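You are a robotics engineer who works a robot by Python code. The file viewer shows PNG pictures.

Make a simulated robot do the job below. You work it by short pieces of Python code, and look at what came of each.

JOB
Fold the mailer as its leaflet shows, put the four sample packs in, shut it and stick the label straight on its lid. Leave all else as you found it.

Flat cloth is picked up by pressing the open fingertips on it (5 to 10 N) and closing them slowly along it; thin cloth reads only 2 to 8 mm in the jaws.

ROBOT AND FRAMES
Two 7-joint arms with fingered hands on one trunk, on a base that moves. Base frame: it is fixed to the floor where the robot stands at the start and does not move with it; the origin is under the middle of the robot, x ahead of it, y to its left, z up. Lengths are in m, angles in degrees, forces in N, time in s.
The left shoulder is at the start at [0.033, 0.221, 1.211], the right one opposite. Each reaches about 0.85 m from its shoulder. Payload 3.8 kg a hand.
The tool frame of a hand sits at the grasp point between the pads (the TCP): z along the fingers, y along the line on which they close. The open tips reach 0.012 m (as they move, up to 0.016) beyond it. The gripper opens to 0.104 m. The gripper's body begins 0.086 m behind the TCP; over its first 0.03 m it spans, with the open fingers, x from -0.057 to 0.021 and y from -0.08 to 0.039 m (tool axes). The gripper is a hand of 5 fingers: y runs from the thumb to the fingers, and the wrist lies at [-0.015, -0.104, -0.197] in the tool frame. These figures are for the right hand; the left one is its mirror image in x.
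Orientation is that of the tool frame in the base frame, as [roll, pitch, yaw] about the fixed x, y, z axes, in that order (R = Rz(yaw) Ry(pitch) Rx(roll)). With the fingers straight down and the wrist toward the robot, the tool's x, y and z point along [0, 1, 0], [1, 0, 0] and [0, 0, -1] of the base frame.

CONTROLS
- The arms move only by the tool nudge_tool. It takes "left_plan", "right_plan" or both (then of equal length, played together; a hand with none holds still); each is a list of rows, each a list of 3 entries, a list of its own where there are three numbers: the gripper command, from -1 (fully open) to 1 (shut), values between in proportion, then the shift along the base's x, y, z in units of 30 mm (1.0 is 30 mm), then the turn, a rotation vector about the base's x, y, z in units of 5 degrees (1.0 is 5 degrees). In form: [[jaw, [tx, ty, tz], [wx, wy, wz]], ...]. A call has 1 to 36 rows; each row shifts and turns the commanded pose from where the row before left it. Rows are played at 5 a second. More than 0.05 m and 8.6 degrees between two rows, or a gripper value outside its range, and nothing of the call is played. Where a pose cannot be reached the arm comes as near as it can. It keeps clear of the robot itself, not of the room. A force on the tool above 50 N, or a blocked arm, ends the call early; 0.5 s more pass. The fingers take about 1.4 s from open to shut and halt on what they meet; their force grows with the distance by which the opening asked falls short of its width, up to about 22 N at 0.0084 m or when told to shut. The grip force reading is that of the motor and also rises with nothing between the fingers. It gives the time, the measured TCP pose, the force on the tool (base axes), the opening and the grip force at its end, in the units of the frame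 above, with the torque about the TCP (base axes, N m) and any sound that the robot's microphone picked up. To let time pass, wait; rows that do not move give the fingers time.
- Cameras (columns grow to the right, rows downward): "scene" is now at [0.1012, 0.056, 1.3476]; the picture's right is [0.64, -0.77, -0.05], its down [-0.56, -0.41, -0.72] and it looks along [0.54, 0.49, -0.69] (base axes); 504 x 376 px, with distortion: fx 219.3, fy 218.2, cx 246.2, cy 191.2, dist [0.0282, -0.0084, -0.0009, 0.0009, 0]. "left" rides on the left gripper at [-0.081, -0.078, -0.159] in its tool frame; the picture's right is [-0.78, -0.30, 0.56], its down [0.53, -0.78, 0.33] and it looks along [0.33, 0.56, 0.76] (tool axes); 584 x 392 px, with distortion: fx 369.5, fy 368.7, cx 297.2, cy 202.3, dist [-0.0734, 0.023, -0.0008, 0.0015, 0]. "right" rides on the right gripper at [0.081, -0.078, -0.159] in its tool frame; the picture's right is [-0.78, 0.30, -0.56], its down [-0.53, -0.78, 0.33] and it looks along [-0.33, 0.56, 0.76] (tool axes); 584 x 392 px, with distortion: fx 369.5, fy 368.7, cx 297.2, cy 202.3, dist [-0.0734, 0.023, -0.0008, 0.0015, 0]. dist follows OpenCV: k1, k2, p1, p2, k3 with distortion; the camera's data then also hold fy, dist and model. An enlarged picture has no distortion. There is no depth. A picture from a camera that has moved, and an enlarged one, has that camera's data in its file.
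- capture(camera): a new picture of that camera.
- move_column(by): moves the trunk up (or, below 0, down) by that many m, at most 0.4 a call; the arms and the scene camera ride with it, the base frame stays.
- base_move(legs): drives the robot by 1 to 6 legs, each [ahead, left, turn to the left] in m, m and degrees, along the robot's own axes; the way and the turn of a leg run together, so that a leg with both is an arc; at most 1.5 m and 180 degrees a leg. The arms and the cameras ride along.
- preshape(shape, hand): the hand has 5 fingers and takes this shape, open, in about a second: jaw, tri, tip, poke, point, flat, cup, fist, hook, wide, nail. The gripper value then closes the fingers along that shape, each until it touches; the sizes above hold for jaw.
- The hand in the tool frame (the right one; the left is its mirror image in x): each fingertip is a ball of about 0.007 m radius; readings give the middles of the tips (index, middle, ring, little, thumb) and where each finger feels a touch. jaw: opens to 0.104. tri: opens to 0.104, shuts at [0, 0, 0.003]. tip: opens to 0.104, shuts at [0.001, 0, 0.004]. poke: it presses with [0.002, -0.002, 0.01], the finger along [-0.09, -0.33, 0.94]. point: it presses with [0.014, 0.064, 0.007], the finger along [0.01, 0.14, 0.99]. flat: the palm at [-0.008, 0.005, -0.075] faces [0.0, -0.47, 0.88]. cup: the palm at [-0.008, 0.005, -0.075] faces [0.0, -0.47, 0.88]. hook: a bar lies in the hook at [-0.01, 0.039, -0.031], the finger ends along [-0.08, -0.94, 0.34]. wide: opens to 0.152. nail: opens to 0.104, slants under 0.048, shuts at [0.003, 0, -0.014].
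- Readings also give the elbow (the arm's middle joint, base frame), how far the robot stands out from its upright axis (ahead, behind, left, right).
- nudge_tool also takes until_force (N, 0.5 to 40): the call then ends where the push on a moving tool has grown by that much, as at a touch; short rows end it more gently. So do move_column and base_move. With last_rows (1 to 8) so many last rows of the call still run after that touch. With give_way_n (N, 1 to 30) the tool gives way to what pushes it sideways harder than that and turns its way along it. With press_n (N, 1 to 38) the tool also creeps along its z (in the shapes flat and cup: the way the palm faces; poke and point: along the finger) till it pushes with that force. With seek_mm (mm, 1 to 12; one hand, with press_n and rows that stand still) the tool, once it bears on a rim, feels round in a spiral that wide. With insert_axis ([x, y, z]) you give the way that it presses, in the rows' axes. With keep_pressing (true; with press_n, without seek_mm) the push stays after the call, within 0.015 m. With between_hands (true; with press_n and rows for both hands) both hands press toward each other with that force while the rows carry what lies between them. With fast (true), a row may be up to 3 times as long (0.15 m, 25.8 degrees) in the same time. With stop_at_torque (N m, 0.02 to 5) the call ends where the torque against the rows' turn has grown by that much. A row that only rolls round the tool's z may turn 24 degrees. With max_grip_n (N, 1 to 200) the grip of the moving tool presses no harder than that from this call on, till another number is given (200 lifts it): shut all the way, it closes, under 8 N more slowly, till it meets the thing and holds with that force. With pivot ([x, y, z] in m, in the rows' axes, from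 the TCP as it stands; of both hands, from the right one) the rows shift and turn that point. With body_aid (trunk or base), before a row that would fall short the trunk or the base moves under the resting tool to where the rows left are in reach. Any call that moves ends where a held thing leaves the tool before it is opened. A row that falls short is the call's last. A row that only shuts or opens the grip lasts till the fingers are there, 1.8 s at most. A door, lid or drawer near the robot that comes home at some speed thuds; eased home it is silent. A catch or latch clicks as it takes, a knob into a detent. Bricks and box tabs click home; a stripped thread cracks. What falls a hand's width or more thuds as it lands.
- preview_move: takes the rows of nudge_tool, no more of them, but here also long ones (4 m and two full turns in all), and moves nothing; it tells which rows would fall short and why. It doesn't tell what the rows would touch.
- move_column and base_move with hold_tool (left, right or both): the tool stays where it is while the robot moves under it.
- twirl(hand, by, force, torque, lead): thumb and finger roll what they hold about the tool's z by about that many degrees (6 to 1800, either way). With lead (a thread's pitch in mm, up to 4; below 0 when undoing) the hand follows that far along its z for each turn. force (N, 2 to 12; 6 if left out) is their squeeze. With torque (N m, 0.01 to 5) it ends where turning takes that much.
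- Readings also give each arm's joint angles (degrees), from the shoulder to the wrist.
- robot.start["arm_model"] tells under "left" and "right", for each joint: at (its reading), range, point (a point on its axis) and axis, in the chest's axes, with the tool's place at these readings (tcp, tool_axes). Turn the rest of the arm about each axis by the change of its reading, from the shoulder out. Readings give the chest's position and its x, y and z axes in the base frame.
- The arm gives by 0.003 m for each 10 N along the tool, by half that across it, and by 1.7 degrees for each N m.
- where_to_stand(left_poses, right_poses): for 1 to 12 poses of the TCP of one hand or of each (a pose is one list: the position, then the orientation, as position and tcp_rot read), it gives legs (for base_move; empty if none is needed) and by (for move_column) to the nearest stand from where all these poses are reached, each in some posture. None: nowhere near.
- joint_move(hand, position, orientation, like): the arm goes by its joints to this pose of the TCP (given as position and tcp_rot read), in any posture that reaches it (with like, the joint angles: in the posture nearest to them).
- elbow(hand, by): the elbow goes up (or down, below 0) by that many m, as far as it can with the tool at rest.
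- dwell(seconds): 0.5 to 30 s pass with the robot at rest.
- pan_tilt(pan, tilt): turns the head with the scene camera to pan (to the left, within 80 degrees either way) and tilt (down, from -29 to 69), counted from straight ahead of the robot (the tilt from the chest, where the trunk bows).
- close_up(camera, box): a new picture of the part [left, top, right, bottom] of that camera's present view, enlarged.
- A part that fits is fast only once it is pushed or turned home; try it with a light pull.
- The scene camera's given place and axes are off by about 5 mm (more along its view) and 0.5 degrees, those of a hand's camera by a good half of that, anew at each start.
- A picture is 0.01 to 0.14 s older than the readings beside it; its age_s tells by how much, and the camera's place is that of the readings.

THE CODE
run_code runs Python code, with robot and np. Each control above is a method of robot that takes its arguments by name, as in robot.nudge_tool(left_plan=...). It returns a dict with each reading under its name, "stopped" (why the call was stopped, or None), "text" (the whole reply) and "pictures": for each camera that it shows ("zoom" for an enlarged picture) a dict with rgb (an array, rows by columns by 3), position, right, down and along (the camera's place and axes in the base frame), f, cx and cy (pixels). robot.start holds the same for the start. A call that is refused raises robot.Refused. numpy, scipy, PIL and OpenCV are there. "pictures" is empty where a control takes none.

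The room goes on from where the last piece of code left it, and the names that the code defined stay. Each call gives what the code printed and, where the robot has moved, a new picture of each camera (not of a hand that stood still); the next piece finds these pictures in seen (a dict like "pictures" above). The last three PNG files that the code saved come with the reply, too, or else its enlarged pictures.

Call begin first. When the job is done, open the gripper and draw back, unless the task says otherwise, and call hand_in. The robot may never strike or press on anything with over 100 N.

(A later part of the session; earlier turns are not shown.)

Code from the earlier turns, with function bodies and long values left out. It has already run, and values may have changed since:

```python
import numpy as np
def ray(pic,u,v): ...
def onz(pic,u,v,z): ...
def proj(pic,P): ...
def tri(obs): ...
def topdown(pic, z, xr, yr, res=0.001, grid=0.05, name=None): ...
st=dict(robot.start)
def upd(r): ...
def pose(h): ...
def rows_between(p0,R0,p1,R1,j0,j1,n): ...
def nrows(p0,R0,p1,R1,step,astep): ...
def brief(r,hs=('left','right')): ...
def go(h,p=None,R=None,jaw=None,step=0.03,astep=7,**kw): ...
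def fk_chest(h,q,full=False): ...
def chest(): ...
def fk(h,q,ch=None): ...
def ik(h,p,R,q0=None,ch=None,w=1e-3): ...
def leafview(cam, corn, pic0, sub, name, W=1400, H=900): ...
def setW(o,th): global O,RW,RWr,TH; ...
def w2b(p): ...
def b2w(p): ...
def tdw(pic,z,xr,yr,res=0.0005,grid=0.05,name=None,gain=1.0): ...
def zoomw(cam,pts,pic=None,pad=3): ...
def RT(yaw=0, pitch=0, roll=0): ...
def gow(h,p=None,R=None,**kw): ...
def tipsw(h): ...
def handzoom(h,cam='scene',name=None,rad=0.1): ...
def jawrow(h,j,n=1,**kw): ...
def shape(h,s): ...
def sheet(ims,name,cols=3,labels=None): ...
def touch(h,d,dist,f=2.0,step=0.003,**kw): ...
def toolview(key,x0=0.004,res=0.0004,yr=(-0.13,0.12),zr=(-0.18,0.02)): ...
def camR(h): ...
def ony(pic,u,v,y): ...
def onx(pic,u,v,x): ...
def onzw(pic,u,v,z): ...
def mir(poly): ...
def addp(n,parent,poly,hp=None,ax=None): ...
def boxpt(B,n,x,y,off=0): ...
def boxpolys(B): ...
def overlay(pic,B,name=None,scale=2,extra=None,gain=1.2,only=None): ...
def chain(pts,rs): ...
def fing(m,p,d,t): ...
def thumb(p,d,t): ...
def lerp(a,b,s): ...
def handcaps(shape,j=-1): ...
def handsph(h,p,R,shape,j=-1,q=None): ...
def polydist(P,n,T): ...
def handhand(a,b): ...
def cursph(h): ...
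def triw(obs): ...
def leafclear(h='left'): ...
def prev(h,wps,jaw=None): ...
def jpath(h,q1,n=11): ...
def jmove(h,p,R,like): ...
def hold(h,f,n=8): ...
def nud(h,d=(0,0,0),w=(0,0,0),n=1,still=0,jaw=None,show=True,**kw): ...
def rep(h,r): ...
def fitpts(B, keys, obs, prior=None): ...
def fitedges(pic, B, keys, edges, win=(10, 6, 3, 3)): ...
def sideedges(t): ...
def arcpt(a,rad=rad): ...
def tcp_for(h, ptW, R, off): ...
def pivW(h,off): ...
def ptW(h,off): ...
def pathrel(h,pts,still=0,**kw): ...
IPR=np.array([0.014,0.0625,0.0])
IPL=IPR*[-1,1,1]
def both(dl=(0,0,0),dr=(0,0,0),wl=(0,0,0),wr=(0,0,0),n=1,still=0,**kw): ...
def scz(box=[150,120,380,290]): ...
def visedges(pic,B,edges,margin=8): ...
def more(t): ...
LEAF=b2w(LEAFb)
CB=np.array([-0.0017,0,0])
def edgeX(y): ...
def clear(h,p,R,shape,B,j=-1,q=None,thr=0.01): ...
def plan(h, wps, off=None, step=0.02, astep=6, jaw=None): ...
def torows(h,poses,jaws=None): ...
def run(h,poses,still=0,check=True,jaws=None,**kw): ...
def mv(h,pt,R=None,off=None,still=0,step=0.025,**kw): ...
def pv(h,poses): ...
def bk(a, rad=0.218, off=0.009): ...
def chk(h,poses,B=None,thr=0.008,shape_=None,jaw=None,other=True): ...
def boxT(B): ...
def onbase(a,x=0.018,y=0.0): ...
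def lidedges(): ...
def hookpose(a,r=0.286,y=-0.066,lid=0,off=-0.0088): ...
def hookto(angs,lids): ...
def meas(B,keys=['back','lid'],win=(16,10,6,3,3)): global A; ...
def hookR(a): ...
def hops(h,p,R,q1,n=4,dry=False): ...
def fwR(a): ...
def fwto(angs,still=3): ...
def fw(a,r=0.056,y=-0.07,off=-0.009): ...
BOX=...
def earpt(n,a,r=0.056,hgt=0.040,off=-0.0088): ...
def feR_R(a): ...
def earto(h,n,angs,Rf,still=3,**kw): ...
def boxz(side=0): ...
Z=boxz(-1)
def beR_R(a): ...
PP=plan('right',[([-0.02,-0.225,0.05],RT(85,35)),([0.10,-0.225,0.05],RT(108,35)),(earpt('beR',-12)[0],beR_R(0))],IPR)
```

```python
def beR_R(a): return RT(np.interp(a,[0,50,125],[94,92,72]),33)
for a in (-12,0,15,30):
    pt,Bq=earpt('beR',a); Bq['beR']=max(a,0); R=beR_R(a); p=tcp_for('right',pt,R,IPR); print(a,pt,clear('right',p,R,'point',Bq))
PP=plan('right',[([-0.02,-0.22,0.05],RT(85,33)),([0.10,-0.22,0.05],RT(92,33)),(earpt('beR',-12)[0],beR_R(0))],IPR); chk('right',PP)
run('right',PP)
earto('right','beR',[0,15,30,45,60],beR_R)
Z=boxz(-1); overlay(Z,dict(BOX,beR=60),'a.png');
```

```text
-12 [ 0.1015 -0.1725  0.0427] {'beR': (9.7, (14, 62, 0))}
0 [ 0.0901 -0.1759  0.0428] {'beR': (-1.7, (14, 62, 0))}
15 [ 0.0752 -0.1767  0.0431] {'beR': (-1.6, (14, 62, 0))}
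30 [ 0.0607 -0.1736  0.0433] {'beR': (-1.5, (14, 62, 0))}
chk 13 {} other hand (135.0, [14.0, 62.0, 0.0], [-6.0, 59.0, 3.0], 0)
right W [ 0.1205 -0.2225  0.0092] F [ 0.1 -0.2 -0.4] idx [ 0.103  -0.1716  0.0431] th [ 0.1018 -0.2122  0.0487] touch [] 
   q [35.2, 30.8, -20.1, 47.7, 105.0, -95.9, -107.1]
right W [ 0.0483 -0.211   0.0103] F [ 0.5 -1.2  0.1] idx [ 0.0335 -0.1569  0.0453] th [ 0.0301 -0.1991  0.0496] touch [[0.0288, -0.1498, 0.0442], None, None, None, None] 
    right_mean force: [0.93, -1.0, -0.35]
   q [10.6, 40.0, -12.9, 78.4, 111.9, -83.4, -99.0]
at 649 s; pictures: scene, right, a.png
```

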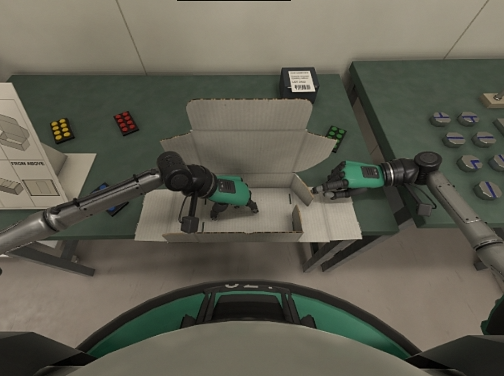

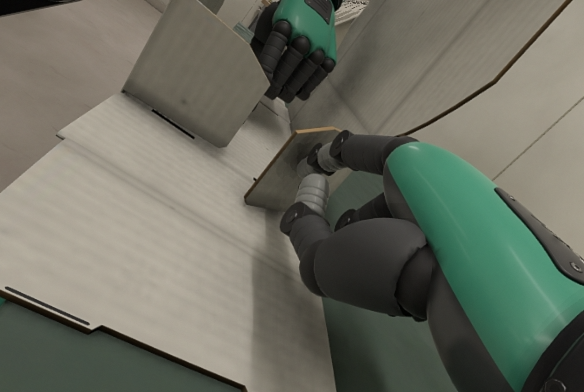

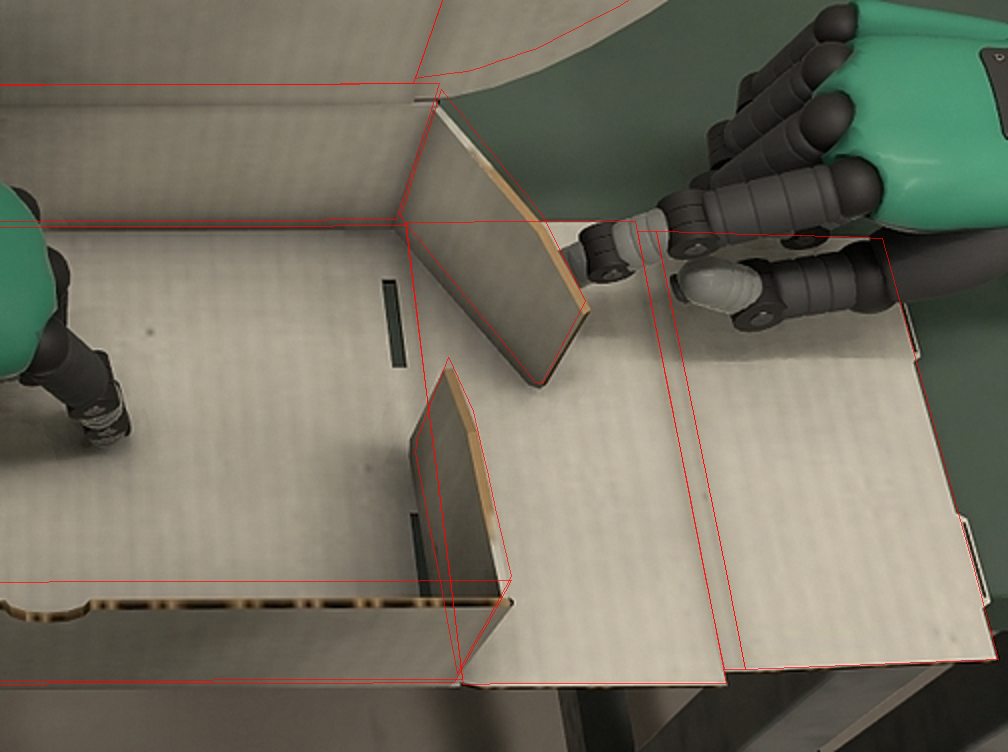

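```python
earto('right','beR',[75,90,105,124],beR_R,still=8)
earto('right','beR',[105,90,65],beR_R,still=2)
Z=boxz(0); BOX.update(beR=93,front=88); overlay(Z,BOX,'a.png')
Z=boxz(-1); overlay(Z,BOX,'b.png');
```

```text
right W [ 0.0258 -0.1511  0.0098] F [-0.9 -0.7  0.1] idx [ 0.0294 -0.0971  0.0444] th [ 0.0121 -0.1348  0.0494] touch [[0.0337, -0.0909, 0.0437], None, None, None, None] 
    right_mean force: [-0.07, -0.76, 0.01]
   q [-8.4, 38.9, -8.2, 100.1, 108.1, -58.6, -88.5]
right W [ 0.0442 -0.2052  0.0089] F [-0.4 -0.8  0.5] idx [ 0.033  -0.1526  0.0423] th [ 0.0265 -0.1929  0.0483] touch [] 
    right_mean force: [-0.06, -0.11, 0.25]
   q [8.8, 40.1, -12.6, 80.1, 112.3, -81.4, -98.3]
at 659 s; pictures: scene, right, a.png, b.png
```

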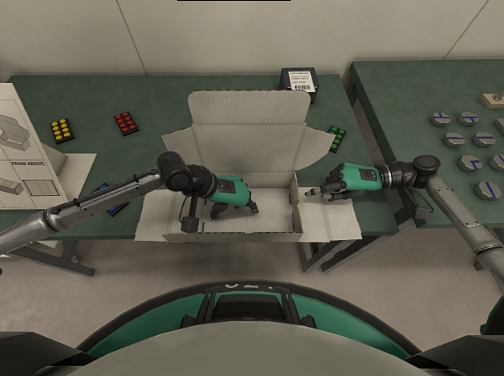

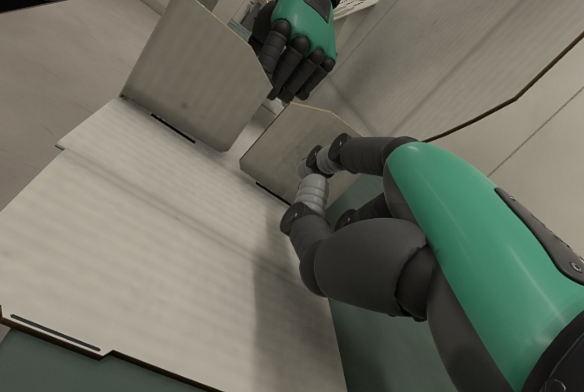

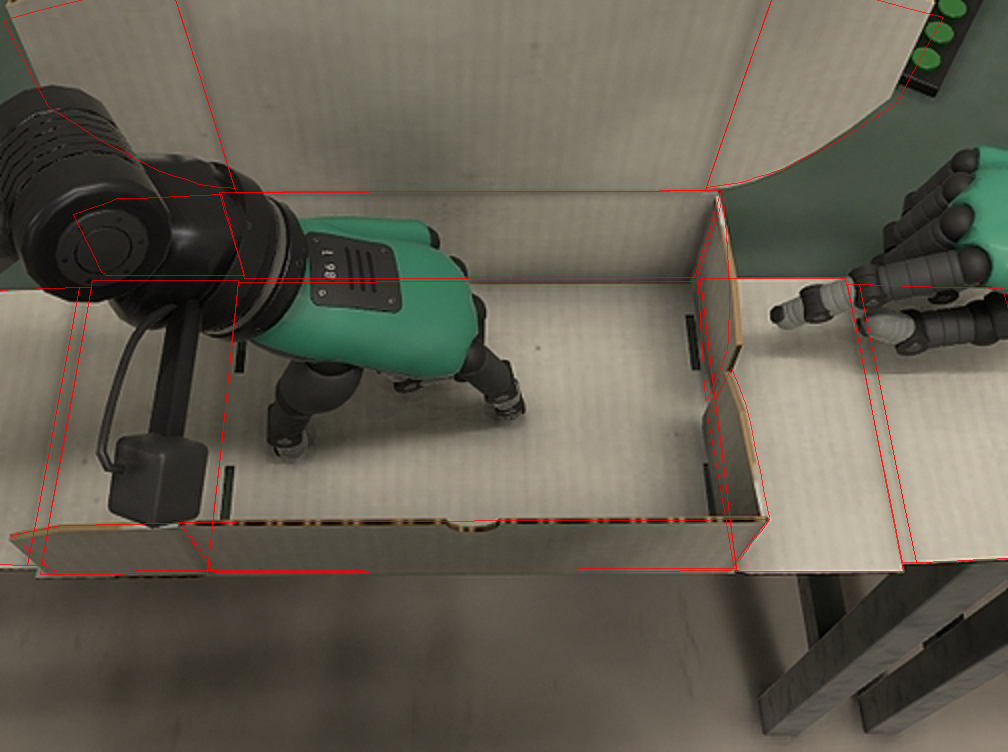

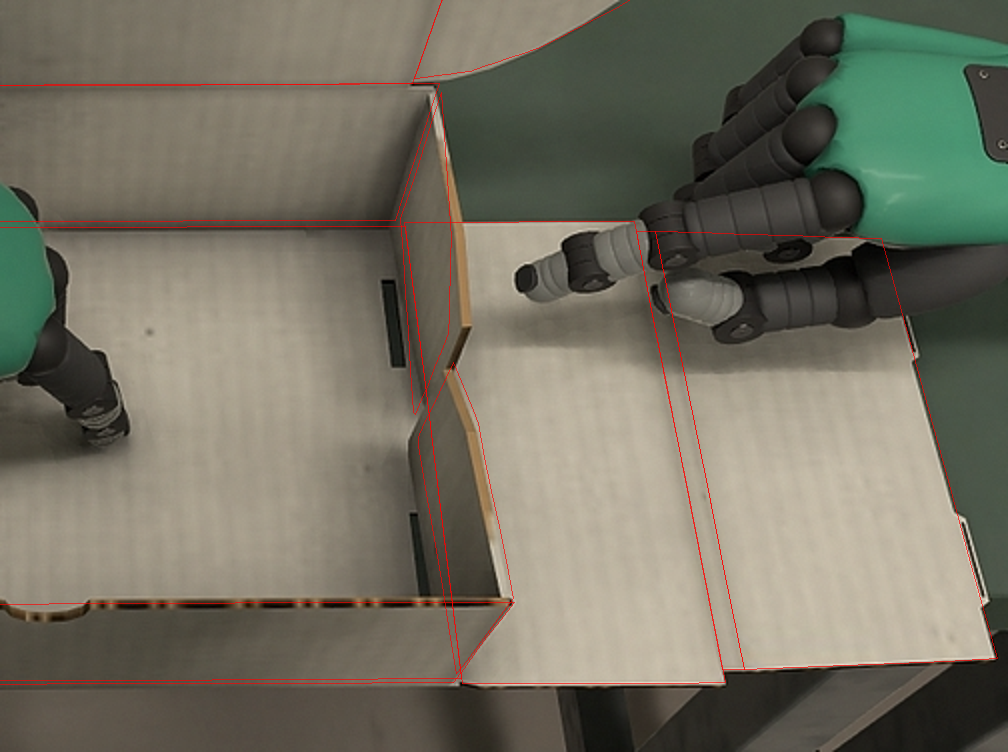

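```python
earto('right','beR',[90,110,128],beR_R,still=8)
earto('right','beR',[105,90,65],beR_R,still=0)
mv('right',[0.0,-0.20,0.13],RT(80,25),IPR)
r=nud('left',[0,0,0.02],n=3)
PP=plan('left',[([-0.01,0.035,0.11],RT(-80,0)),([-0.04,0.26,0.12],RT(-70,20))]); chk('left',PP); run('left',PP); print(leafclear())
A=scz([130,70,380,290])
BOX=fitedges(A,BOX,['x','y','yaw'],sideedges('R')[1:]+sideedges('L')[1:])
BOX=fitedges(A,BOX,['back','lid'],lidedges()[:5]+lidedges()[5:7])
BOX=fitedges(A,BOX,['front'],[('front',(-.1555,.02),(-.1555,.12)),('front',(-.1555,-.02),(-.1555,-.12))],win=(5,3,2)); overlay(A,BOX,'a.png');
```

```text
right W [ 0.0268 -0.1492  0.0122] F [-1.2 -1.4 -0.7] idx [ 0.0294 -0.0939  0.0463] th [ 0.013  -0.1327  0.0516] touch [[0.0355, -0.0876, 0.0476], None, None, None, None] 
    right_mean force: [0.17, -1.0, -0.1]
   q [-8.1, 39.1, -8.7, 100.6, 107.6, -57.8, -88.0]
right W [ 0.0456 -0.2038  0.0084] F [-0.5  0.1  0.1] idx [ 0.0335 -0.1511  0.0423] th [ 0.0281 -0.1917  0.048 ] touch [] 
   q [9.1, 40.0, -13.0, 79.7, 112.4, -81.4, -98.4]
right W [ 0.0028 -0.2603  0.1035] F [ 0.2 -0.2 -0.9] idx [-0.0012 -0.202   0.1292] th [-0.012  -0.2402  0.1409] touch [] 
   q [-15.8, 56.7, 9.7, 106.9, 117.4, -72.2, -82.7]
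left W [-0.0099  0.0348  0.0257] F [-0.3  0.2  0. ] idx [ 0.0004 -0.0218  0.0235] th [-0.0212  0.0931  0.0237] touch [] 
chk 17 {} other hand (163.4, [-6.0, 59.0, 3.0], [14.0, 62.0, 0.0], 4)
left W [-0.0378  0.2595  0.1211] F [ 0.2  0.8 -0.7] idx [-0.0187  0.2079  0.1383] th [-0.0568  0.3118  0.1007] touch [] 
   q [30.4, 104.3, -63.4, 125.1, 162.4, -34.4, -107.7]
0.164
{'x': 0.0013, 'y': 0.0018, 'yaw': 0.1958} n 58 med 0.25
{'back': 85.3907, 'lid': 0.5107} n 94 med 0.27
{'front': 88.4004} n 38 med 0.26
at 676 s; pictures: scene, right, left, a.png
```

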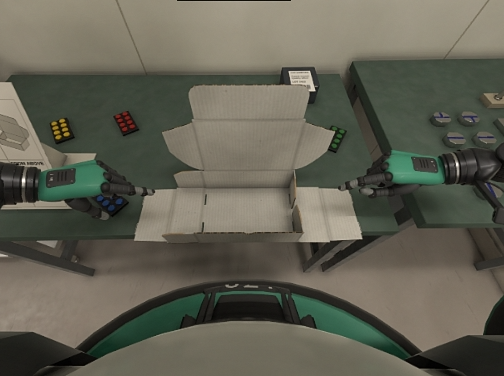

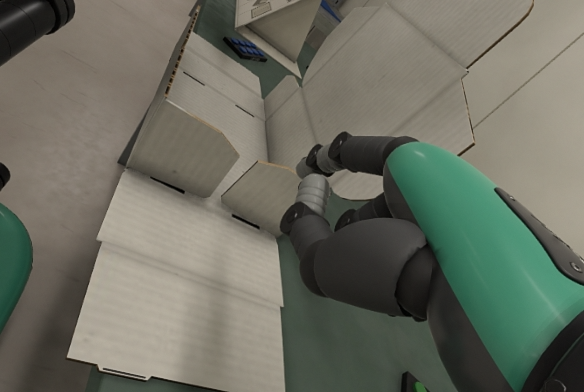

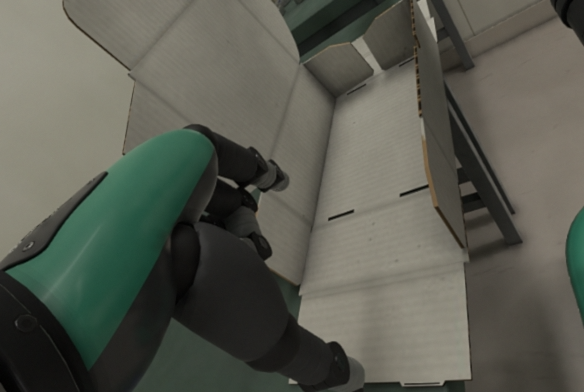

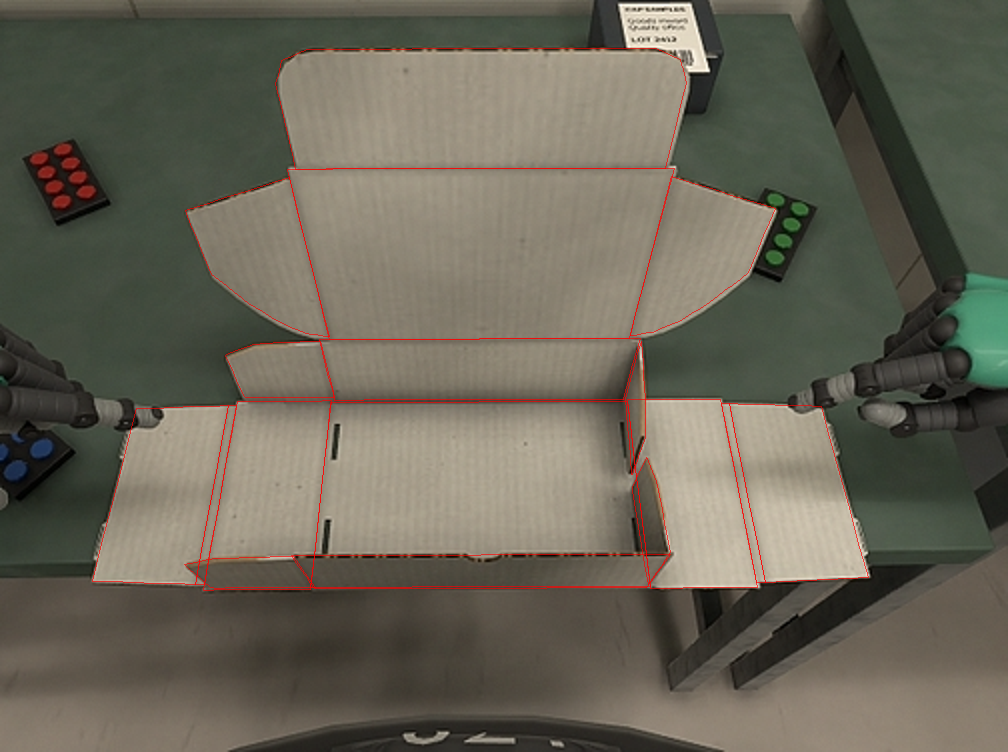

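```python
shape('right','tip')
PP=plan('right',[([-0.01,-0.15,0.13],RT(80,5)),([-0.005,-0.025,0.12],RT(80,0.3)),([-0.005,-0.025,0.02],None)]); chk('right',PP); run('right',PP)
r=touch('right',[0,0,-1],0.015,2.0,0.0015); r=hold('right',12)
shape('left','point')
def feL_R(a): return RT(-np.interp(a,[0,60,125],[55,75,92]),np.interp(a,[0,125],[22,30]))
def beL_R(a): return RT(-np.interp(a,[0,50,125],[92,90,70]),np.interp(a,[0,40,125],[8,14,32]))
def leafd(sp): return round(float((np.linalg.norm(sp[0][:,None]-LEAF[None],axis=2)-sp[1][:,None]).min()),3)
for n,Rf in (('feL',feL_R),('beL',beL_R)):
  for a in (-12,0,30,60,90,110,128):
    pt,Bq=earpt(n,a); Bq[n]=max(a,0); R=Rf(a); p=tcp_for('left',pt,R,IPL); q,e,_=ik('left',w2b(p),R,q0=[30,50,-30,100,100,-60,-70]); sp=handsph('left',p,R,'point',q=q)
    print(n,a,pt,clear('left',p,R,'point',Bq),handhand(sp,cursph('right'))[0],leafd(sp),q.round(),round(e,1))
print(LEAF[0],LEAF[-20],b2w(st['left_elbow']))
```

```text
chk 18 {'base': (6.7, (0, -60, 2), 17)} other hand (158.1, [6.0, 59.0, 3.0], [-6.0, 59.0, 3.0], 12)
right W [-0.0037 -0.0265  0.0215] F [0.3 0.5 0.4] idx [0.0056 0.0303 0.0193] th [-0.0142 -0.0846  0.0204] touch [] 
   q [20.8, 38.6, -46.4, 116.8, 56.8, -64.6, -30.8]
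touch stopped in row 9 (right hand): the force on the tool changed by as much as was asked; the commanded pose now lies on the row's line, as far along as the tool got W [-0.0048 -0.0272  0.0114] F [0.9482 0.0312 1.4   ] tips [0.0046 0.0296 0.0092]
hold None [-0.005  -0.0255  0.0091] F [-0.917  -0.9794 12.2   ] [[0.0, 0.0592, 0.0072], None, None, None, [0.003, -0.0632, 0.0071]] [[-0.0001, 0.0588, 0.0018], [-0.0094, -0.0039, -0.0471], [-0.0255, -0.0071, -0.0546], [-0.0357, -0.0081, -0.0611], [-0.0001, -0.0601, 0.0014]]
feL -12 [-0.1023  0.1736  0.0424] {} 160.0 0.223 [  91.  109. -147.  130.  164.  -16. -130.] 1.9
feL 0 [-0.0909  0.177   0.0427] {'feL': (1.7, (-14, 62, 0))} 156.6 0.213 [  93.  107. -147.  129.  164.  -16. -129.] 1.7
feL 30 [-0.0615  0.1747  0.0435] {'feL': (1.5, (-14, 62, 0))} 141.3 0.163 [-39.  35.  17. 119. 100. -60. -84.] 0.0
feL 60 [-0.0372  0.1581  0.0442] {'feL': (0.9, (-14, 62, 0))} 118.2 0.119 [-25.  48.   3. 110. 109. -60. -89.] 0.0
feL 90 [-0.0245  0.1315  0.0445] {'feL': (0.0, (-14, 62, 0))} 90.8 0.098 [ -9.  54. -14. 104. 117. -59. -93.] 0.0
feL 110 [-0.0243  0.1117  0.0446] {'feL': (-0.6, (-14, 62, 0))} 72.6 0.098 [ -1.  52. -21. 100. 117. -63. -94.] 0.0
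feL 128 [-0.0299  0.0948  0.0444] {'feL': (-1.0, (-14, 62, 0))} 58.8 0.108 [  4.  50. -25.  99. 116. -65. -95.] 0.0
beL -12 [0.1024 0.1743 0.0411] {'beL': (8.8, (-13, 61, -17))} 161.7 0.062 [ 35.  47. -37.  78.  99. -78. -84.] 0.0
beL 0 [0.091  0.1776 0.042 ] {'beL': (-2.6, (-13, 61, -17))} 158.2 0.058 [ 33.  49. -36.  81. 100. -77. -83.] 0.0
beL 30 [0.0617 0.1752 0.0444] {'beL': (-1.5, (-14, 62, 0))} 142.8 0.052 [ 25.  53. -32.  87. 105. -73. -85.] 0.0
beL 60 [0.0376 0.1583 0.0464] {'beL': (-0.8, (-14, 62, 0))} 119.8 0.062 [ 15.  55. -28.  93. 111. -67. -86.] 0.0
beL 90 [0.0251 0.1317 0.0474] {'beL': (0.0, (-14, 62, 0))} 92.6 0.087 [  2.  54. -21. 100. 114. -57. -86.] 0.0
beL 110 [0.025  0.1119 0.0474] {'beL': (0.6, (-14, 62, 0))} 74.9 0.107 [ -5.  50. -17. 103. 113. -51. -86.] 0.0
beL 128 [0.0307 0.095  0.0469] {'beL': (1.0, (-14, 62, 0))} 61.9 0.122 [ -8.  46. -15. 104. 112. -48. -87.] 0.0
[0.1622 0.4659 0.264 ] [0.0093 0.4715 0.01  ] [-0.3214  0.5158  0.4716]
at 692 s; pictures: scene, right, left
```

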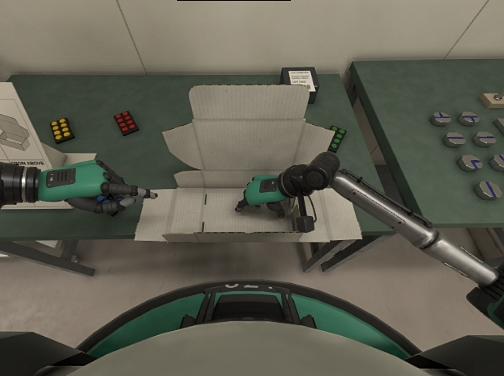

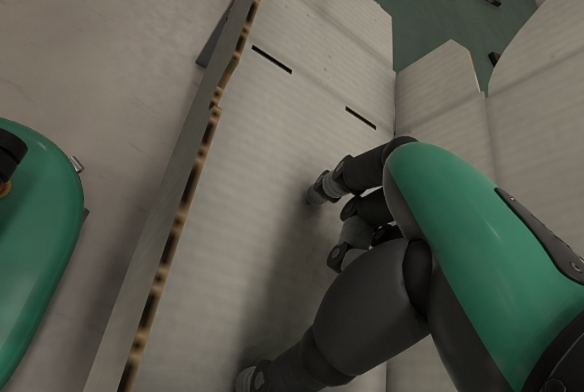

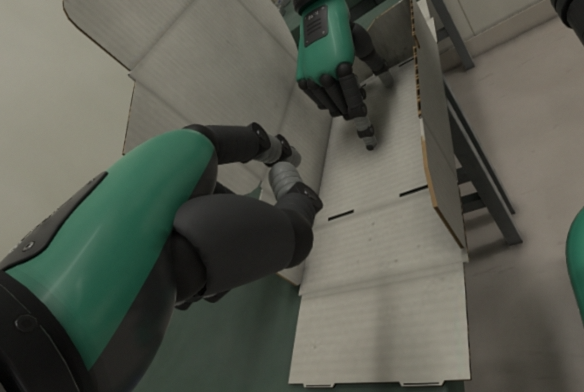

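```python
mv('left',[0.02,0.205,0.09],RT(-80,12),IPL); print(b2w(st['left_elbow']),leafclear())
PP=plan('left',[([0.05,0.215,0.055],RT(-88,8))],IPL); chk('left',PP); run('left',PP); print(b2w(st['left_elbow']),leafclear())
PP=plan('left',[([0.104,0.212,0.045],RT(-90,6)),(earpt('beL',-13)[0],beL_R(0))],IPL); chk('left',PP)
p,R=PP[3]; q,e,_=ik('left',w2b(p),R); print(q,leafd(handsph('left',p,R,'point',q=q)))
```

```text
left W [0.0216 0.2663 0.0782] F [-0.1 -0.9 -0.7] idx [0.0177 0.2029 0.0915] th [0.0085 0.2386 0.1111] touch [] 
   q [28.8, 83.0, -50.7, 108.0, 129.3, -49.6, -84.7]
[-0.2737  0.5123  0.382 ] 0.093
chk 3 {} other hand (175.5, [-14.0, 62.0, 0.0], [6.0, 59.0, 3.0], 0)
left W [0.0623 0.2778 0.0454] F [ 0.5 -0.6  0.5] idx [0.05   0.2148 0.0546] th [0.0457 0.2501 0.0766] touch [] 
   q [36.0, 68.6, -51.5, 92.6, 117.6, -63.6, -85.8]
[-0.2313  0.4872  0.3252] 0.041
chk 5 {'beL': (7.9, (-14, 62, 0), 1)} other hand (161.1, [-14.0, 62.0, 0.0], [6.0, 59.0, 3.0], 4)
[ 45.6275  54.9235 -54.9555  78.2083 111.2404 -70.2378 -86.3984] 0.045
at 697 s; pictures: scene, left
```

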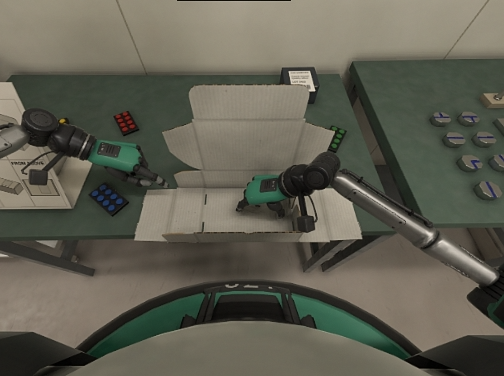

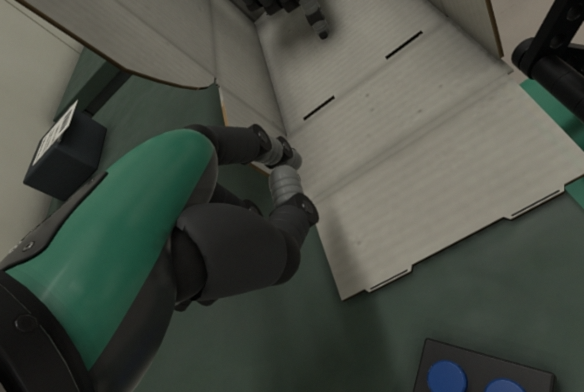

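```python
def beL_R(a): return RT(-np.interp(a,[0,50,125],[92,90,70]),np.interp(a,[0,40,125],[4,12,32]))
PP=plan('left',[([0.06,0.213,0.048],RT(-90,0)),([0.104,0.211,0.045],RT(-90,-2)),(earpt('beL',-13)[0],beL_R(0))],IPL); chk('left',PP); run('left',PP); print(leafclear())
earto('left','beL',[0,15,30,45,60],beL_R); print(leafclear())
earto('left','beL',[75,90,105,128],beL_R,still=8)
earto('left','beL',[105,90,65],beL_R,still=2)
Z=boxz(1); BOX.update(beL=93); overlay(Z,BOX,'a.png');
```

```text
chk 7 {'beL': (7.2, (-14, 62, 0), 3)} other hand (161.1, [-14.0, 62.0, 0.0], [6.0, 59.0, 3.0], 6)
left W [0.1199 0.2371 0.0362] F [-0.2 -0.2 -0.5] idx [0.103  0.1745 0.0403] th [0.1011 0.2082 0.0651] touch [] 
   q [46.6, 53.2, -55.3, 80.9, 105.6, -70.0, -81.4]
0.074
left W [0.0499 0.2178 0.0292] F [0.  0.7 0.5] idx [0.0384 0.1566 0.0467] th [0.0329 0.1948 0.0639] touch [[0.0334, 0.1491, 0.0445], None, None, None, None] 
    left_mean force: [0.34, 1.24, -0.32]
   q [28.7, 64.2, -48.5, 94.6, 121.4, -57.9, -89.2]
0.067
left W [0.0259 0.1478 0.0132] F [-0.5  0.7  0.5] idx [0.0308 0.0944 0.0468] th [0.0136 0.1303 0.0528] touch [[0.0367, 0.0884, 0.0446], None, None, None, None] 
    left_mean force: [-0.62, 0.62, 0.16]
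   q [8.6, 63.3, -42.2, 103.9, 140.0, -33.7, -102.4]
left W [0.0452 0.2154 0.0283] F [-0.4 -0.8  0.2] idx [0.0362 0.1546 0.0476] th [0.0291 0.1927 0.0636] touch [] 
    left_mean force: [0.16, 0.38, 0.25]
   q [27.8, 65.9, -49.5, 96.1, 124.4, -55.1, -90.2]
at 712 s; pictures: scene, left, a.png
```

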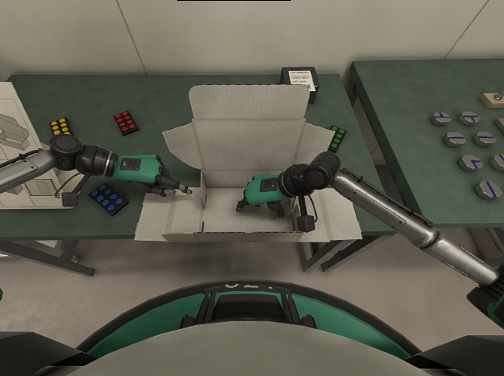

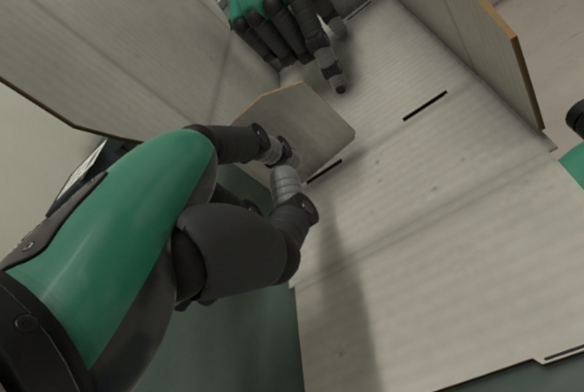

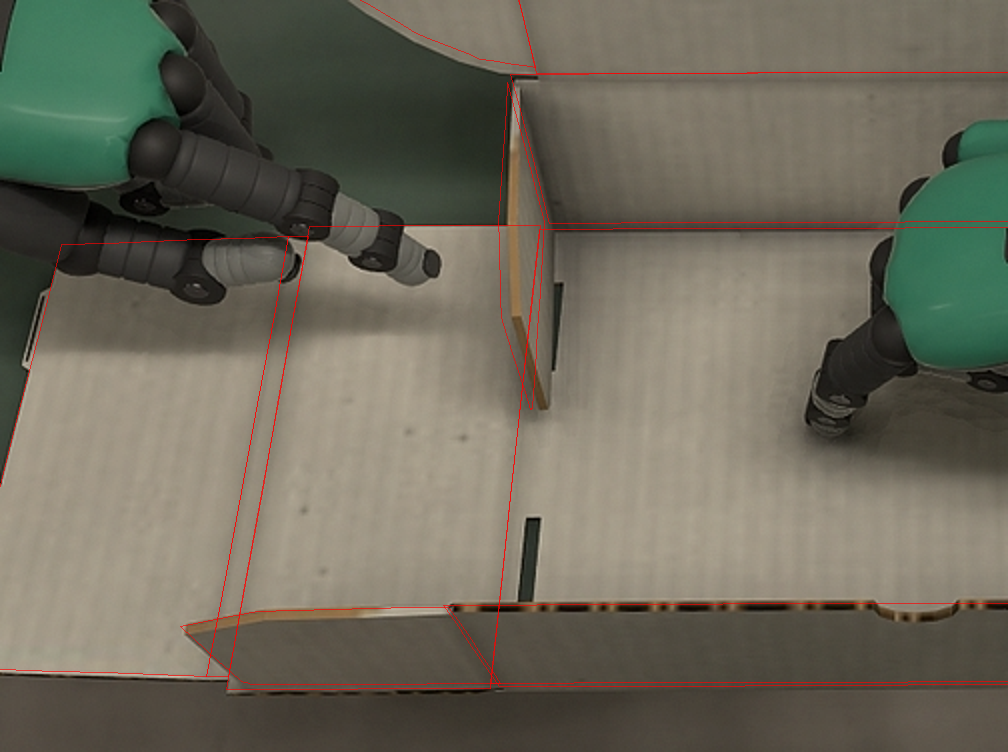

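```python
BOX['beL']=96
def feL_R(a): return RT(-np.interp(a,[0,60,125],[78,82,92]),np.interp(a,[0,125],[20,28]))
PP=plan('left',[([0.0,0.213,0.048],RT(-85,15)),([-0.10,0.213,0.045],RT(-78,20)),(earpt('feL',-12)[0],feL_R(0))],IPL); chk('left',PP); 
pv('left',PP+plan('left',[(earpt('feL',a)[0],feL_R(a)) for a in (-12,30,60,90,125)],IPL,step=0.2,astep=90)[1:])
```

```text
chk 12 {} other hand (127.1, [-14.0, 62.0, 0.0], [6.0, 59.0, 3.0], 0)
16 every row is in reach
at 715 s; pictures: scene
```

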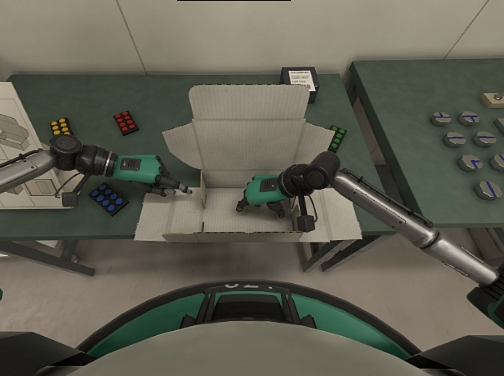

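```python
run('left',PP)
earto('left','feL',[0,15,30,45,60],feL_R)
earto('left','feL',[75,90,105,125],feL_R,still=8)
earto('left','feL',[105,90,65],feL_R,still=2)
BOX['feL']=94
Z=boxz(1); overlay(Z,BOX,'a.png'); Z=boxz(-1); overlay(Z,BOX,'b.png');
```

```text
left W [-0.1017  0.2334  0.0223] F [-0.4  0.7 -0.1] idx [-0.1027  0.1726  0.0436] th [-0.1146  0.2111  0.0574] touch [] 
   q [26.8, 93.6, -75.9, 120.2, 160.2, -31.6, -125.0]
left W [-0.0319  0.2179  0.0185] F [-0.2  1.5  0.2] idx [-0.0376  0.1601  0.0441] th [-0.0468  0.1991  0.0548] touch [[-0.0328, 0.1522, 0.0423], None, None, None, None] 
    left_mean force: [-0.57, 0.73, -0.16]
   q [31.6, 80.6, -70.8, 106.9, 151.9, -41.5, -114.6]
left W [-0.0135  0.1523  0.014 ] F [0.8 0.3 0.6] idx [-0.0299  0.0975  0.043 ] th [-0.0312  0.1388  0.0514] touch [[-0.0349, 0.0908, 0.0417], None, None, None, None] 
    left_mean force: [0.03, 0.73, 0.14]
   q [40.7, 67.6, -75.6, 100.6, 144.2, -47.6, -108.8]
left W [-0.0262  0.2124  0.0183] F [ 0.8 -0.4 -0.1] idx [-0.0324  0.1538  0.0429] th [-0.0413  0.1938  0.0546] touch [] 
    left_mean force: [-0.04, 0.19, -0.02]
   q [34.5, 79.6, -72.8, 106.7, 150.7, -41.4, -112.8]
at 732 s; pictures: scene, left, a.png, b.png
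```

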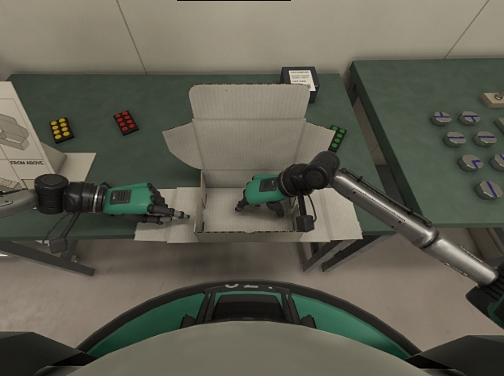

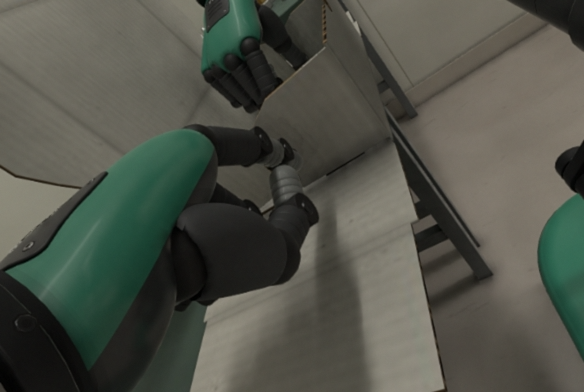

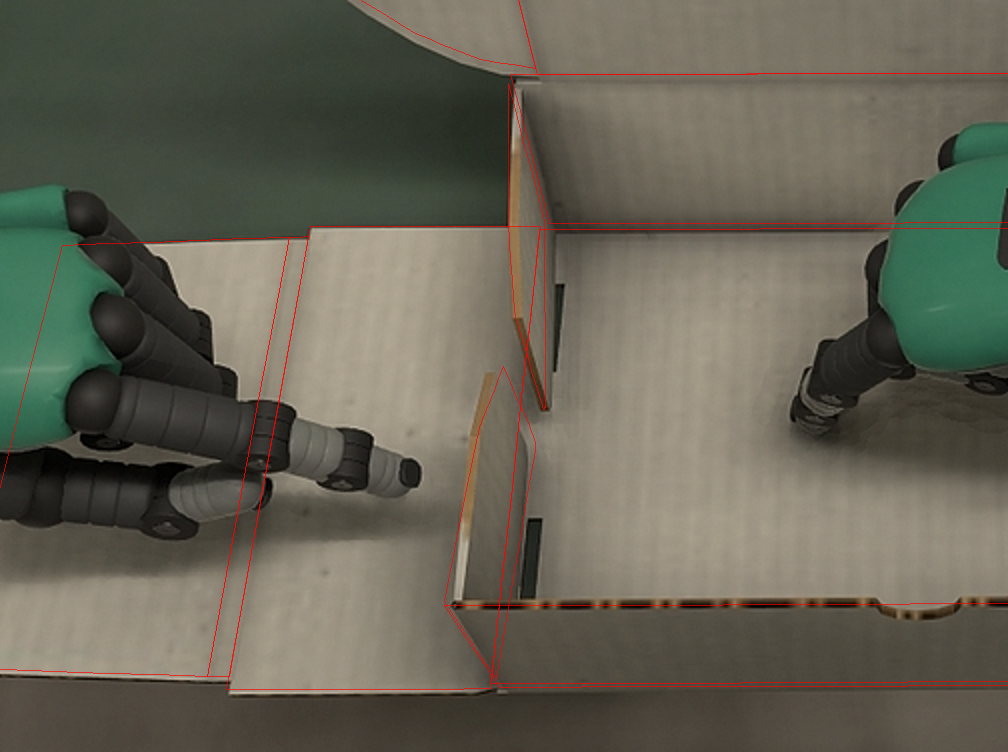

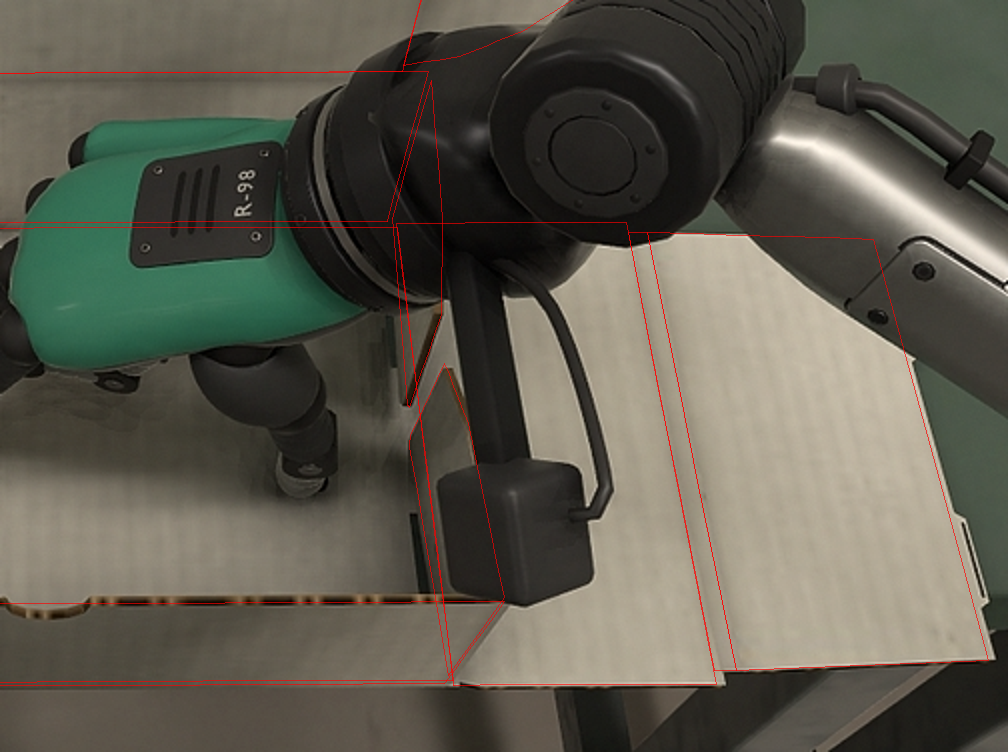

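```python
earto('left','feL',[90,110,128],feL_R,still=8)
earto('left','feL',[105,90,65],feL_R,still=0)
BOX['feL']=93
def sidept(t,a,x,r=0.066,off=-0.0088):
    s=1 if t=='L' else -1; Bq=dict(BOX); Bq['out'+t]=a
    return boxpt(Bq,'out'+t,x,s*(0.1235+r),off)+CB,Bq
def sideX(a): return np.interp(a,[10,25,50],[-0.069,-0.066,-0.045])
def sideR(t,a): return RT((-1 if t=='L' else 1)*np.interp(a,[0,20,60,92],[18,20,42,55]),np.interp(a,[0,30,92],[72,68,50]))
q=[-30,10,5,90,130,-70,-135]
for a in (-14,0,15,30,45,60,75,90):
    pt,Bq=sidept('L',a,sideX(a)); Bq['outL']=max(a,0); R=sideR('L',a); p=tcp_for('left',pt,R,IPL); q,e,_=ik('left',w2b(p),R,q0=q)
    print(a,pt,clear('left',p,R,'point',Bq),q.round(),round(e,1))
PP=plan('left',[([-0.03,0.21,0.09],RT(-75,30)),([-0.13,0.22,0.08],RT(-45,45)),([-0.13,0.20,0.0],RT(-25,65)),([-0.11,0.19,-0.024],RT(-18,72)),(sidept('L',-14,-0.069)[0],None)],IPL,step=0.03,astep=8); chk('left',PP); pv('left',PP)
```

```text
left W [-0.0152  0.1492  0.0146] F [0.1 0.7 0.7] idx [-0.0312  0.0948  0.0432] th [-0.033   0.1357  0.052 ] touch [[-0.0366, 0.088, 0.0416], None, None, None, None] 
    left_mean force: [0.41, 0.68, 0.29]
   q [40.1, 67.5, -75.3, 100.8, 144.2, -47.2, -108.9]
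left W [-0.0278  0.2124  0.0177] F [ 0.2  0.1 -0.4] idx [-0.0348  0.1544  0.0427] th [-0.0429  0.1939  0.0541] touch [] 
   q [34.1, 79.4, -72.4, 106.2, 150.7, -42.2, -113.2]
-14 [-0.07    0.1866 -0.023 ] {'table': (4.4, (-14, 62, 0))} [ -27.   -6.   19.   67.  147.  -82. -155.] 0.0
0 [-0.07    0.1911 -0.0073] {'outL': (-2.5, (-13, 62, -11)), 'strL': (2.5, (-13, 62, -11)), 'inL': (7.3, (-13, 61, -17)), 'table': (4.4, (-14, 62, 0))} [ -30.   -6.   19.   73.  147.  -80. -153.] 0.0
15 [-0.0691  0.1915  0.0101] {'outL': (-1.7, (-13, 62, -11)), 'strL': (1.9, (-13, 62, -11)), 'inL': (6.0, (-13, 61, -17)), 'table': (7.4, (-14, 62, 0))} [ -34.   -6.   19.   81.  146.  -75. -150.] 0.0
30 [-0.0628  0.1874  0.0271] {'outL': (-1.0, (-13, 61, -17)), 'strL': (-0.5, (-13, 61, -17)), 'inL': (3.1, (-13, 61, -17))} [ -36.   -2.   17.   88.  143.  -71. -144.] 0.0
45 [-0.0502  0.1791  0.0424] {'outL': (0.0, (-14, 62, 0)), 'strL': (1.8, (-13, 61, -17)), 'inL': (3.9, (-13, 61, -17))} [ -37.    4.   15.   95.  139.  -66. -135.] 0.0
60 [-0.046   0.1671  0.055 ] {'outL': (0.0, (-14, 62, 0)), 'strL': (4.6, (-13, 62, -11)), 'inL': (6.6, (-13, 61, -17))} [ -38.   12.   13.  100.  135.  -62. -127.] 0.0
75 [-0.0459  0.1522  0.0641] {'outL': (0.0, (-14, 62, 0)), 'strL': (5.6, (-14, 62, -6)), 'inL': (9.7, (-13, 62, -11))} [ -39.   17.   11.  105.  131.  -59. -120.] 0.0
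90 [-0.0459  0.1354  0.069 ] {'feL': (5.7, (-14, 62, 0)), 'outL': (0.0, (-14, 62, 0)), 'strL': (6.1, (-14, 62, 0))} [ -38.   23.    9.  109.  127.  -56. -113.] 0.0
chk 16 {'table': (4.4, (-14, 62, 0), 15)} other hand (134.5, [-14.0, 62.0, 0.0], [6.0, 59.0, 3.0], 0)
16 every row is in reach
at 743 s; pictures: scene, left
```

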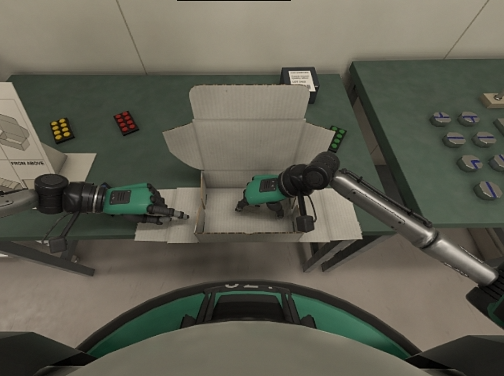

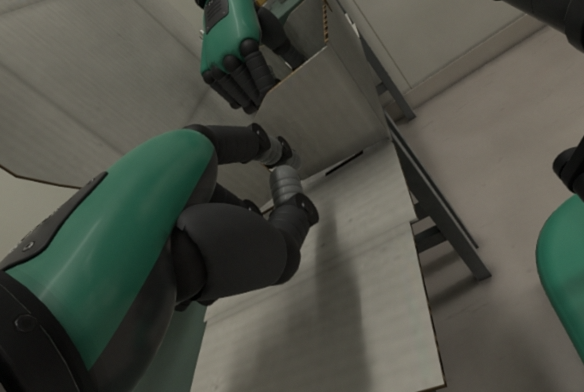

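```python
PP=plan('left',[([-0.03,0.21,0.09],RT(-75,30)),([-0.13,0.22,0.08],RT(-45,45)),([-0.13,0.20,0.0],RT(-25,65)),([-0.10,0.187,-0.022],RT(-18,72))],IPL,step=0.025,astep=7); run('left',PP,still=2)
c=robot.capture(camera='left')['pictures']['left']
overlay(c,BOX,'a.png',extra=[[edgeX(y),y,0] for y in np.arange(-0.1,0.4,0.02)],only=['outL','inL','front','base']);
```

```text
left W [-0.1133  0.2063 -0.0804] F [ 0.1  0.2 -0.2] idx [-0.0988  0.1869 -0.0217] th [-0.1336  0.1949 -0.0436] touch [] 
    left_mean force: [0.11, 0.31, -0.62]
   q [-32.3, -2.2, 14.0, 69.1, 153.5, -82.1, -158.4]
at 751 s; pictures: scene, left, a.png
```

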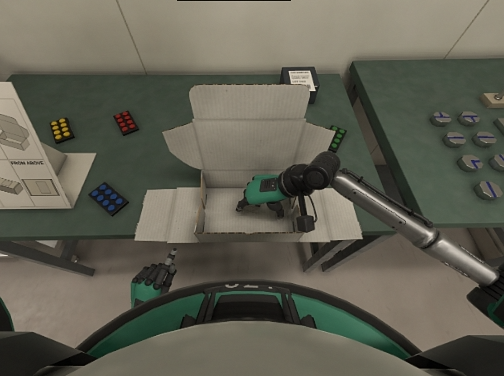

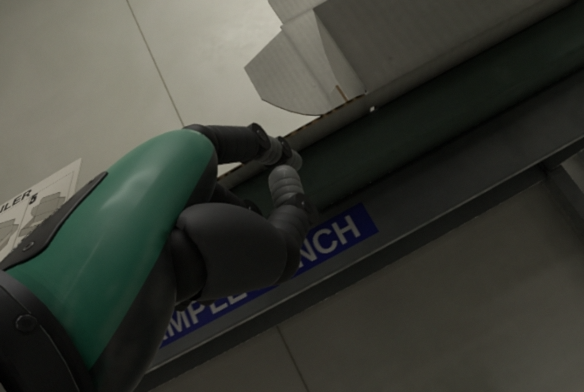

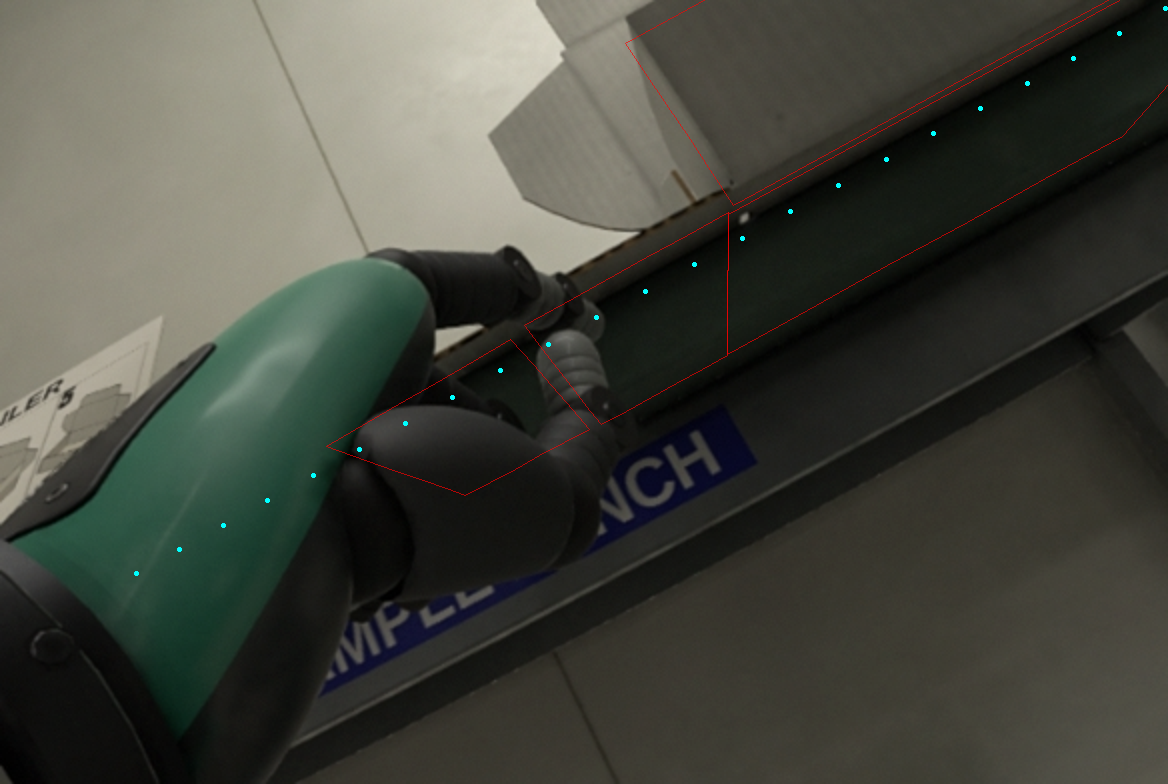

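```python
r=touch('left',[1,0,0],0.028,2.5,0.002)
def sideto(t,angs,still=3,r=0.064):
    h='left' if t=='L' else 'right'
    return run(h,plan(h,[(sidept(t,a,sideX(a),r)[0],sideR(t,a)) for a in angs],IPL if t=='L' else IPR,step=0.007),still=still)
sideto('L',[0,15]); sideto('L',[30,45])
A=scz([130,70,380,290]); overlay(A,dict(BOX,outL=45),'a.png');
```

```text
touch None W [-0.0851  0.2061 -0.0808] F [ 0.2202  0.0389 -0.4   ] tips [-0.0705  0.1865 -0.0222]
left W [-0.0845  0.2117 -0.0493] F [-0.5  0.9 -2.1] idx [-0.0694  0.1914  0.0113] th [-0.104   0.2002 -0.0121] touch [[-0.0847, 0.1946, 0.0207], None, None, None, None] 
    left_mean force: [0.19, -0.44, -1.86]
   q [-35.5, -1.7, 13.5, 81.4, 152.0, -72.9, -153.6]
left W [-0.0664  0.2038 -0.0146] F [-0.8  2.  -0.8] idx [-0.0519  0.1768  0.0419] th [-0.0849  0.1951  0.0239] touch [[-0.0521, 0.171, 0.047], None, None, None, None] 
    left_mean force: [-0.83, 0.98, -1.23]
   q [-38.7, 9.8, 10.2, 94.8, 146.2, -62.9, -140.1]
at 762 s; pictures: scene, left, a.png
```

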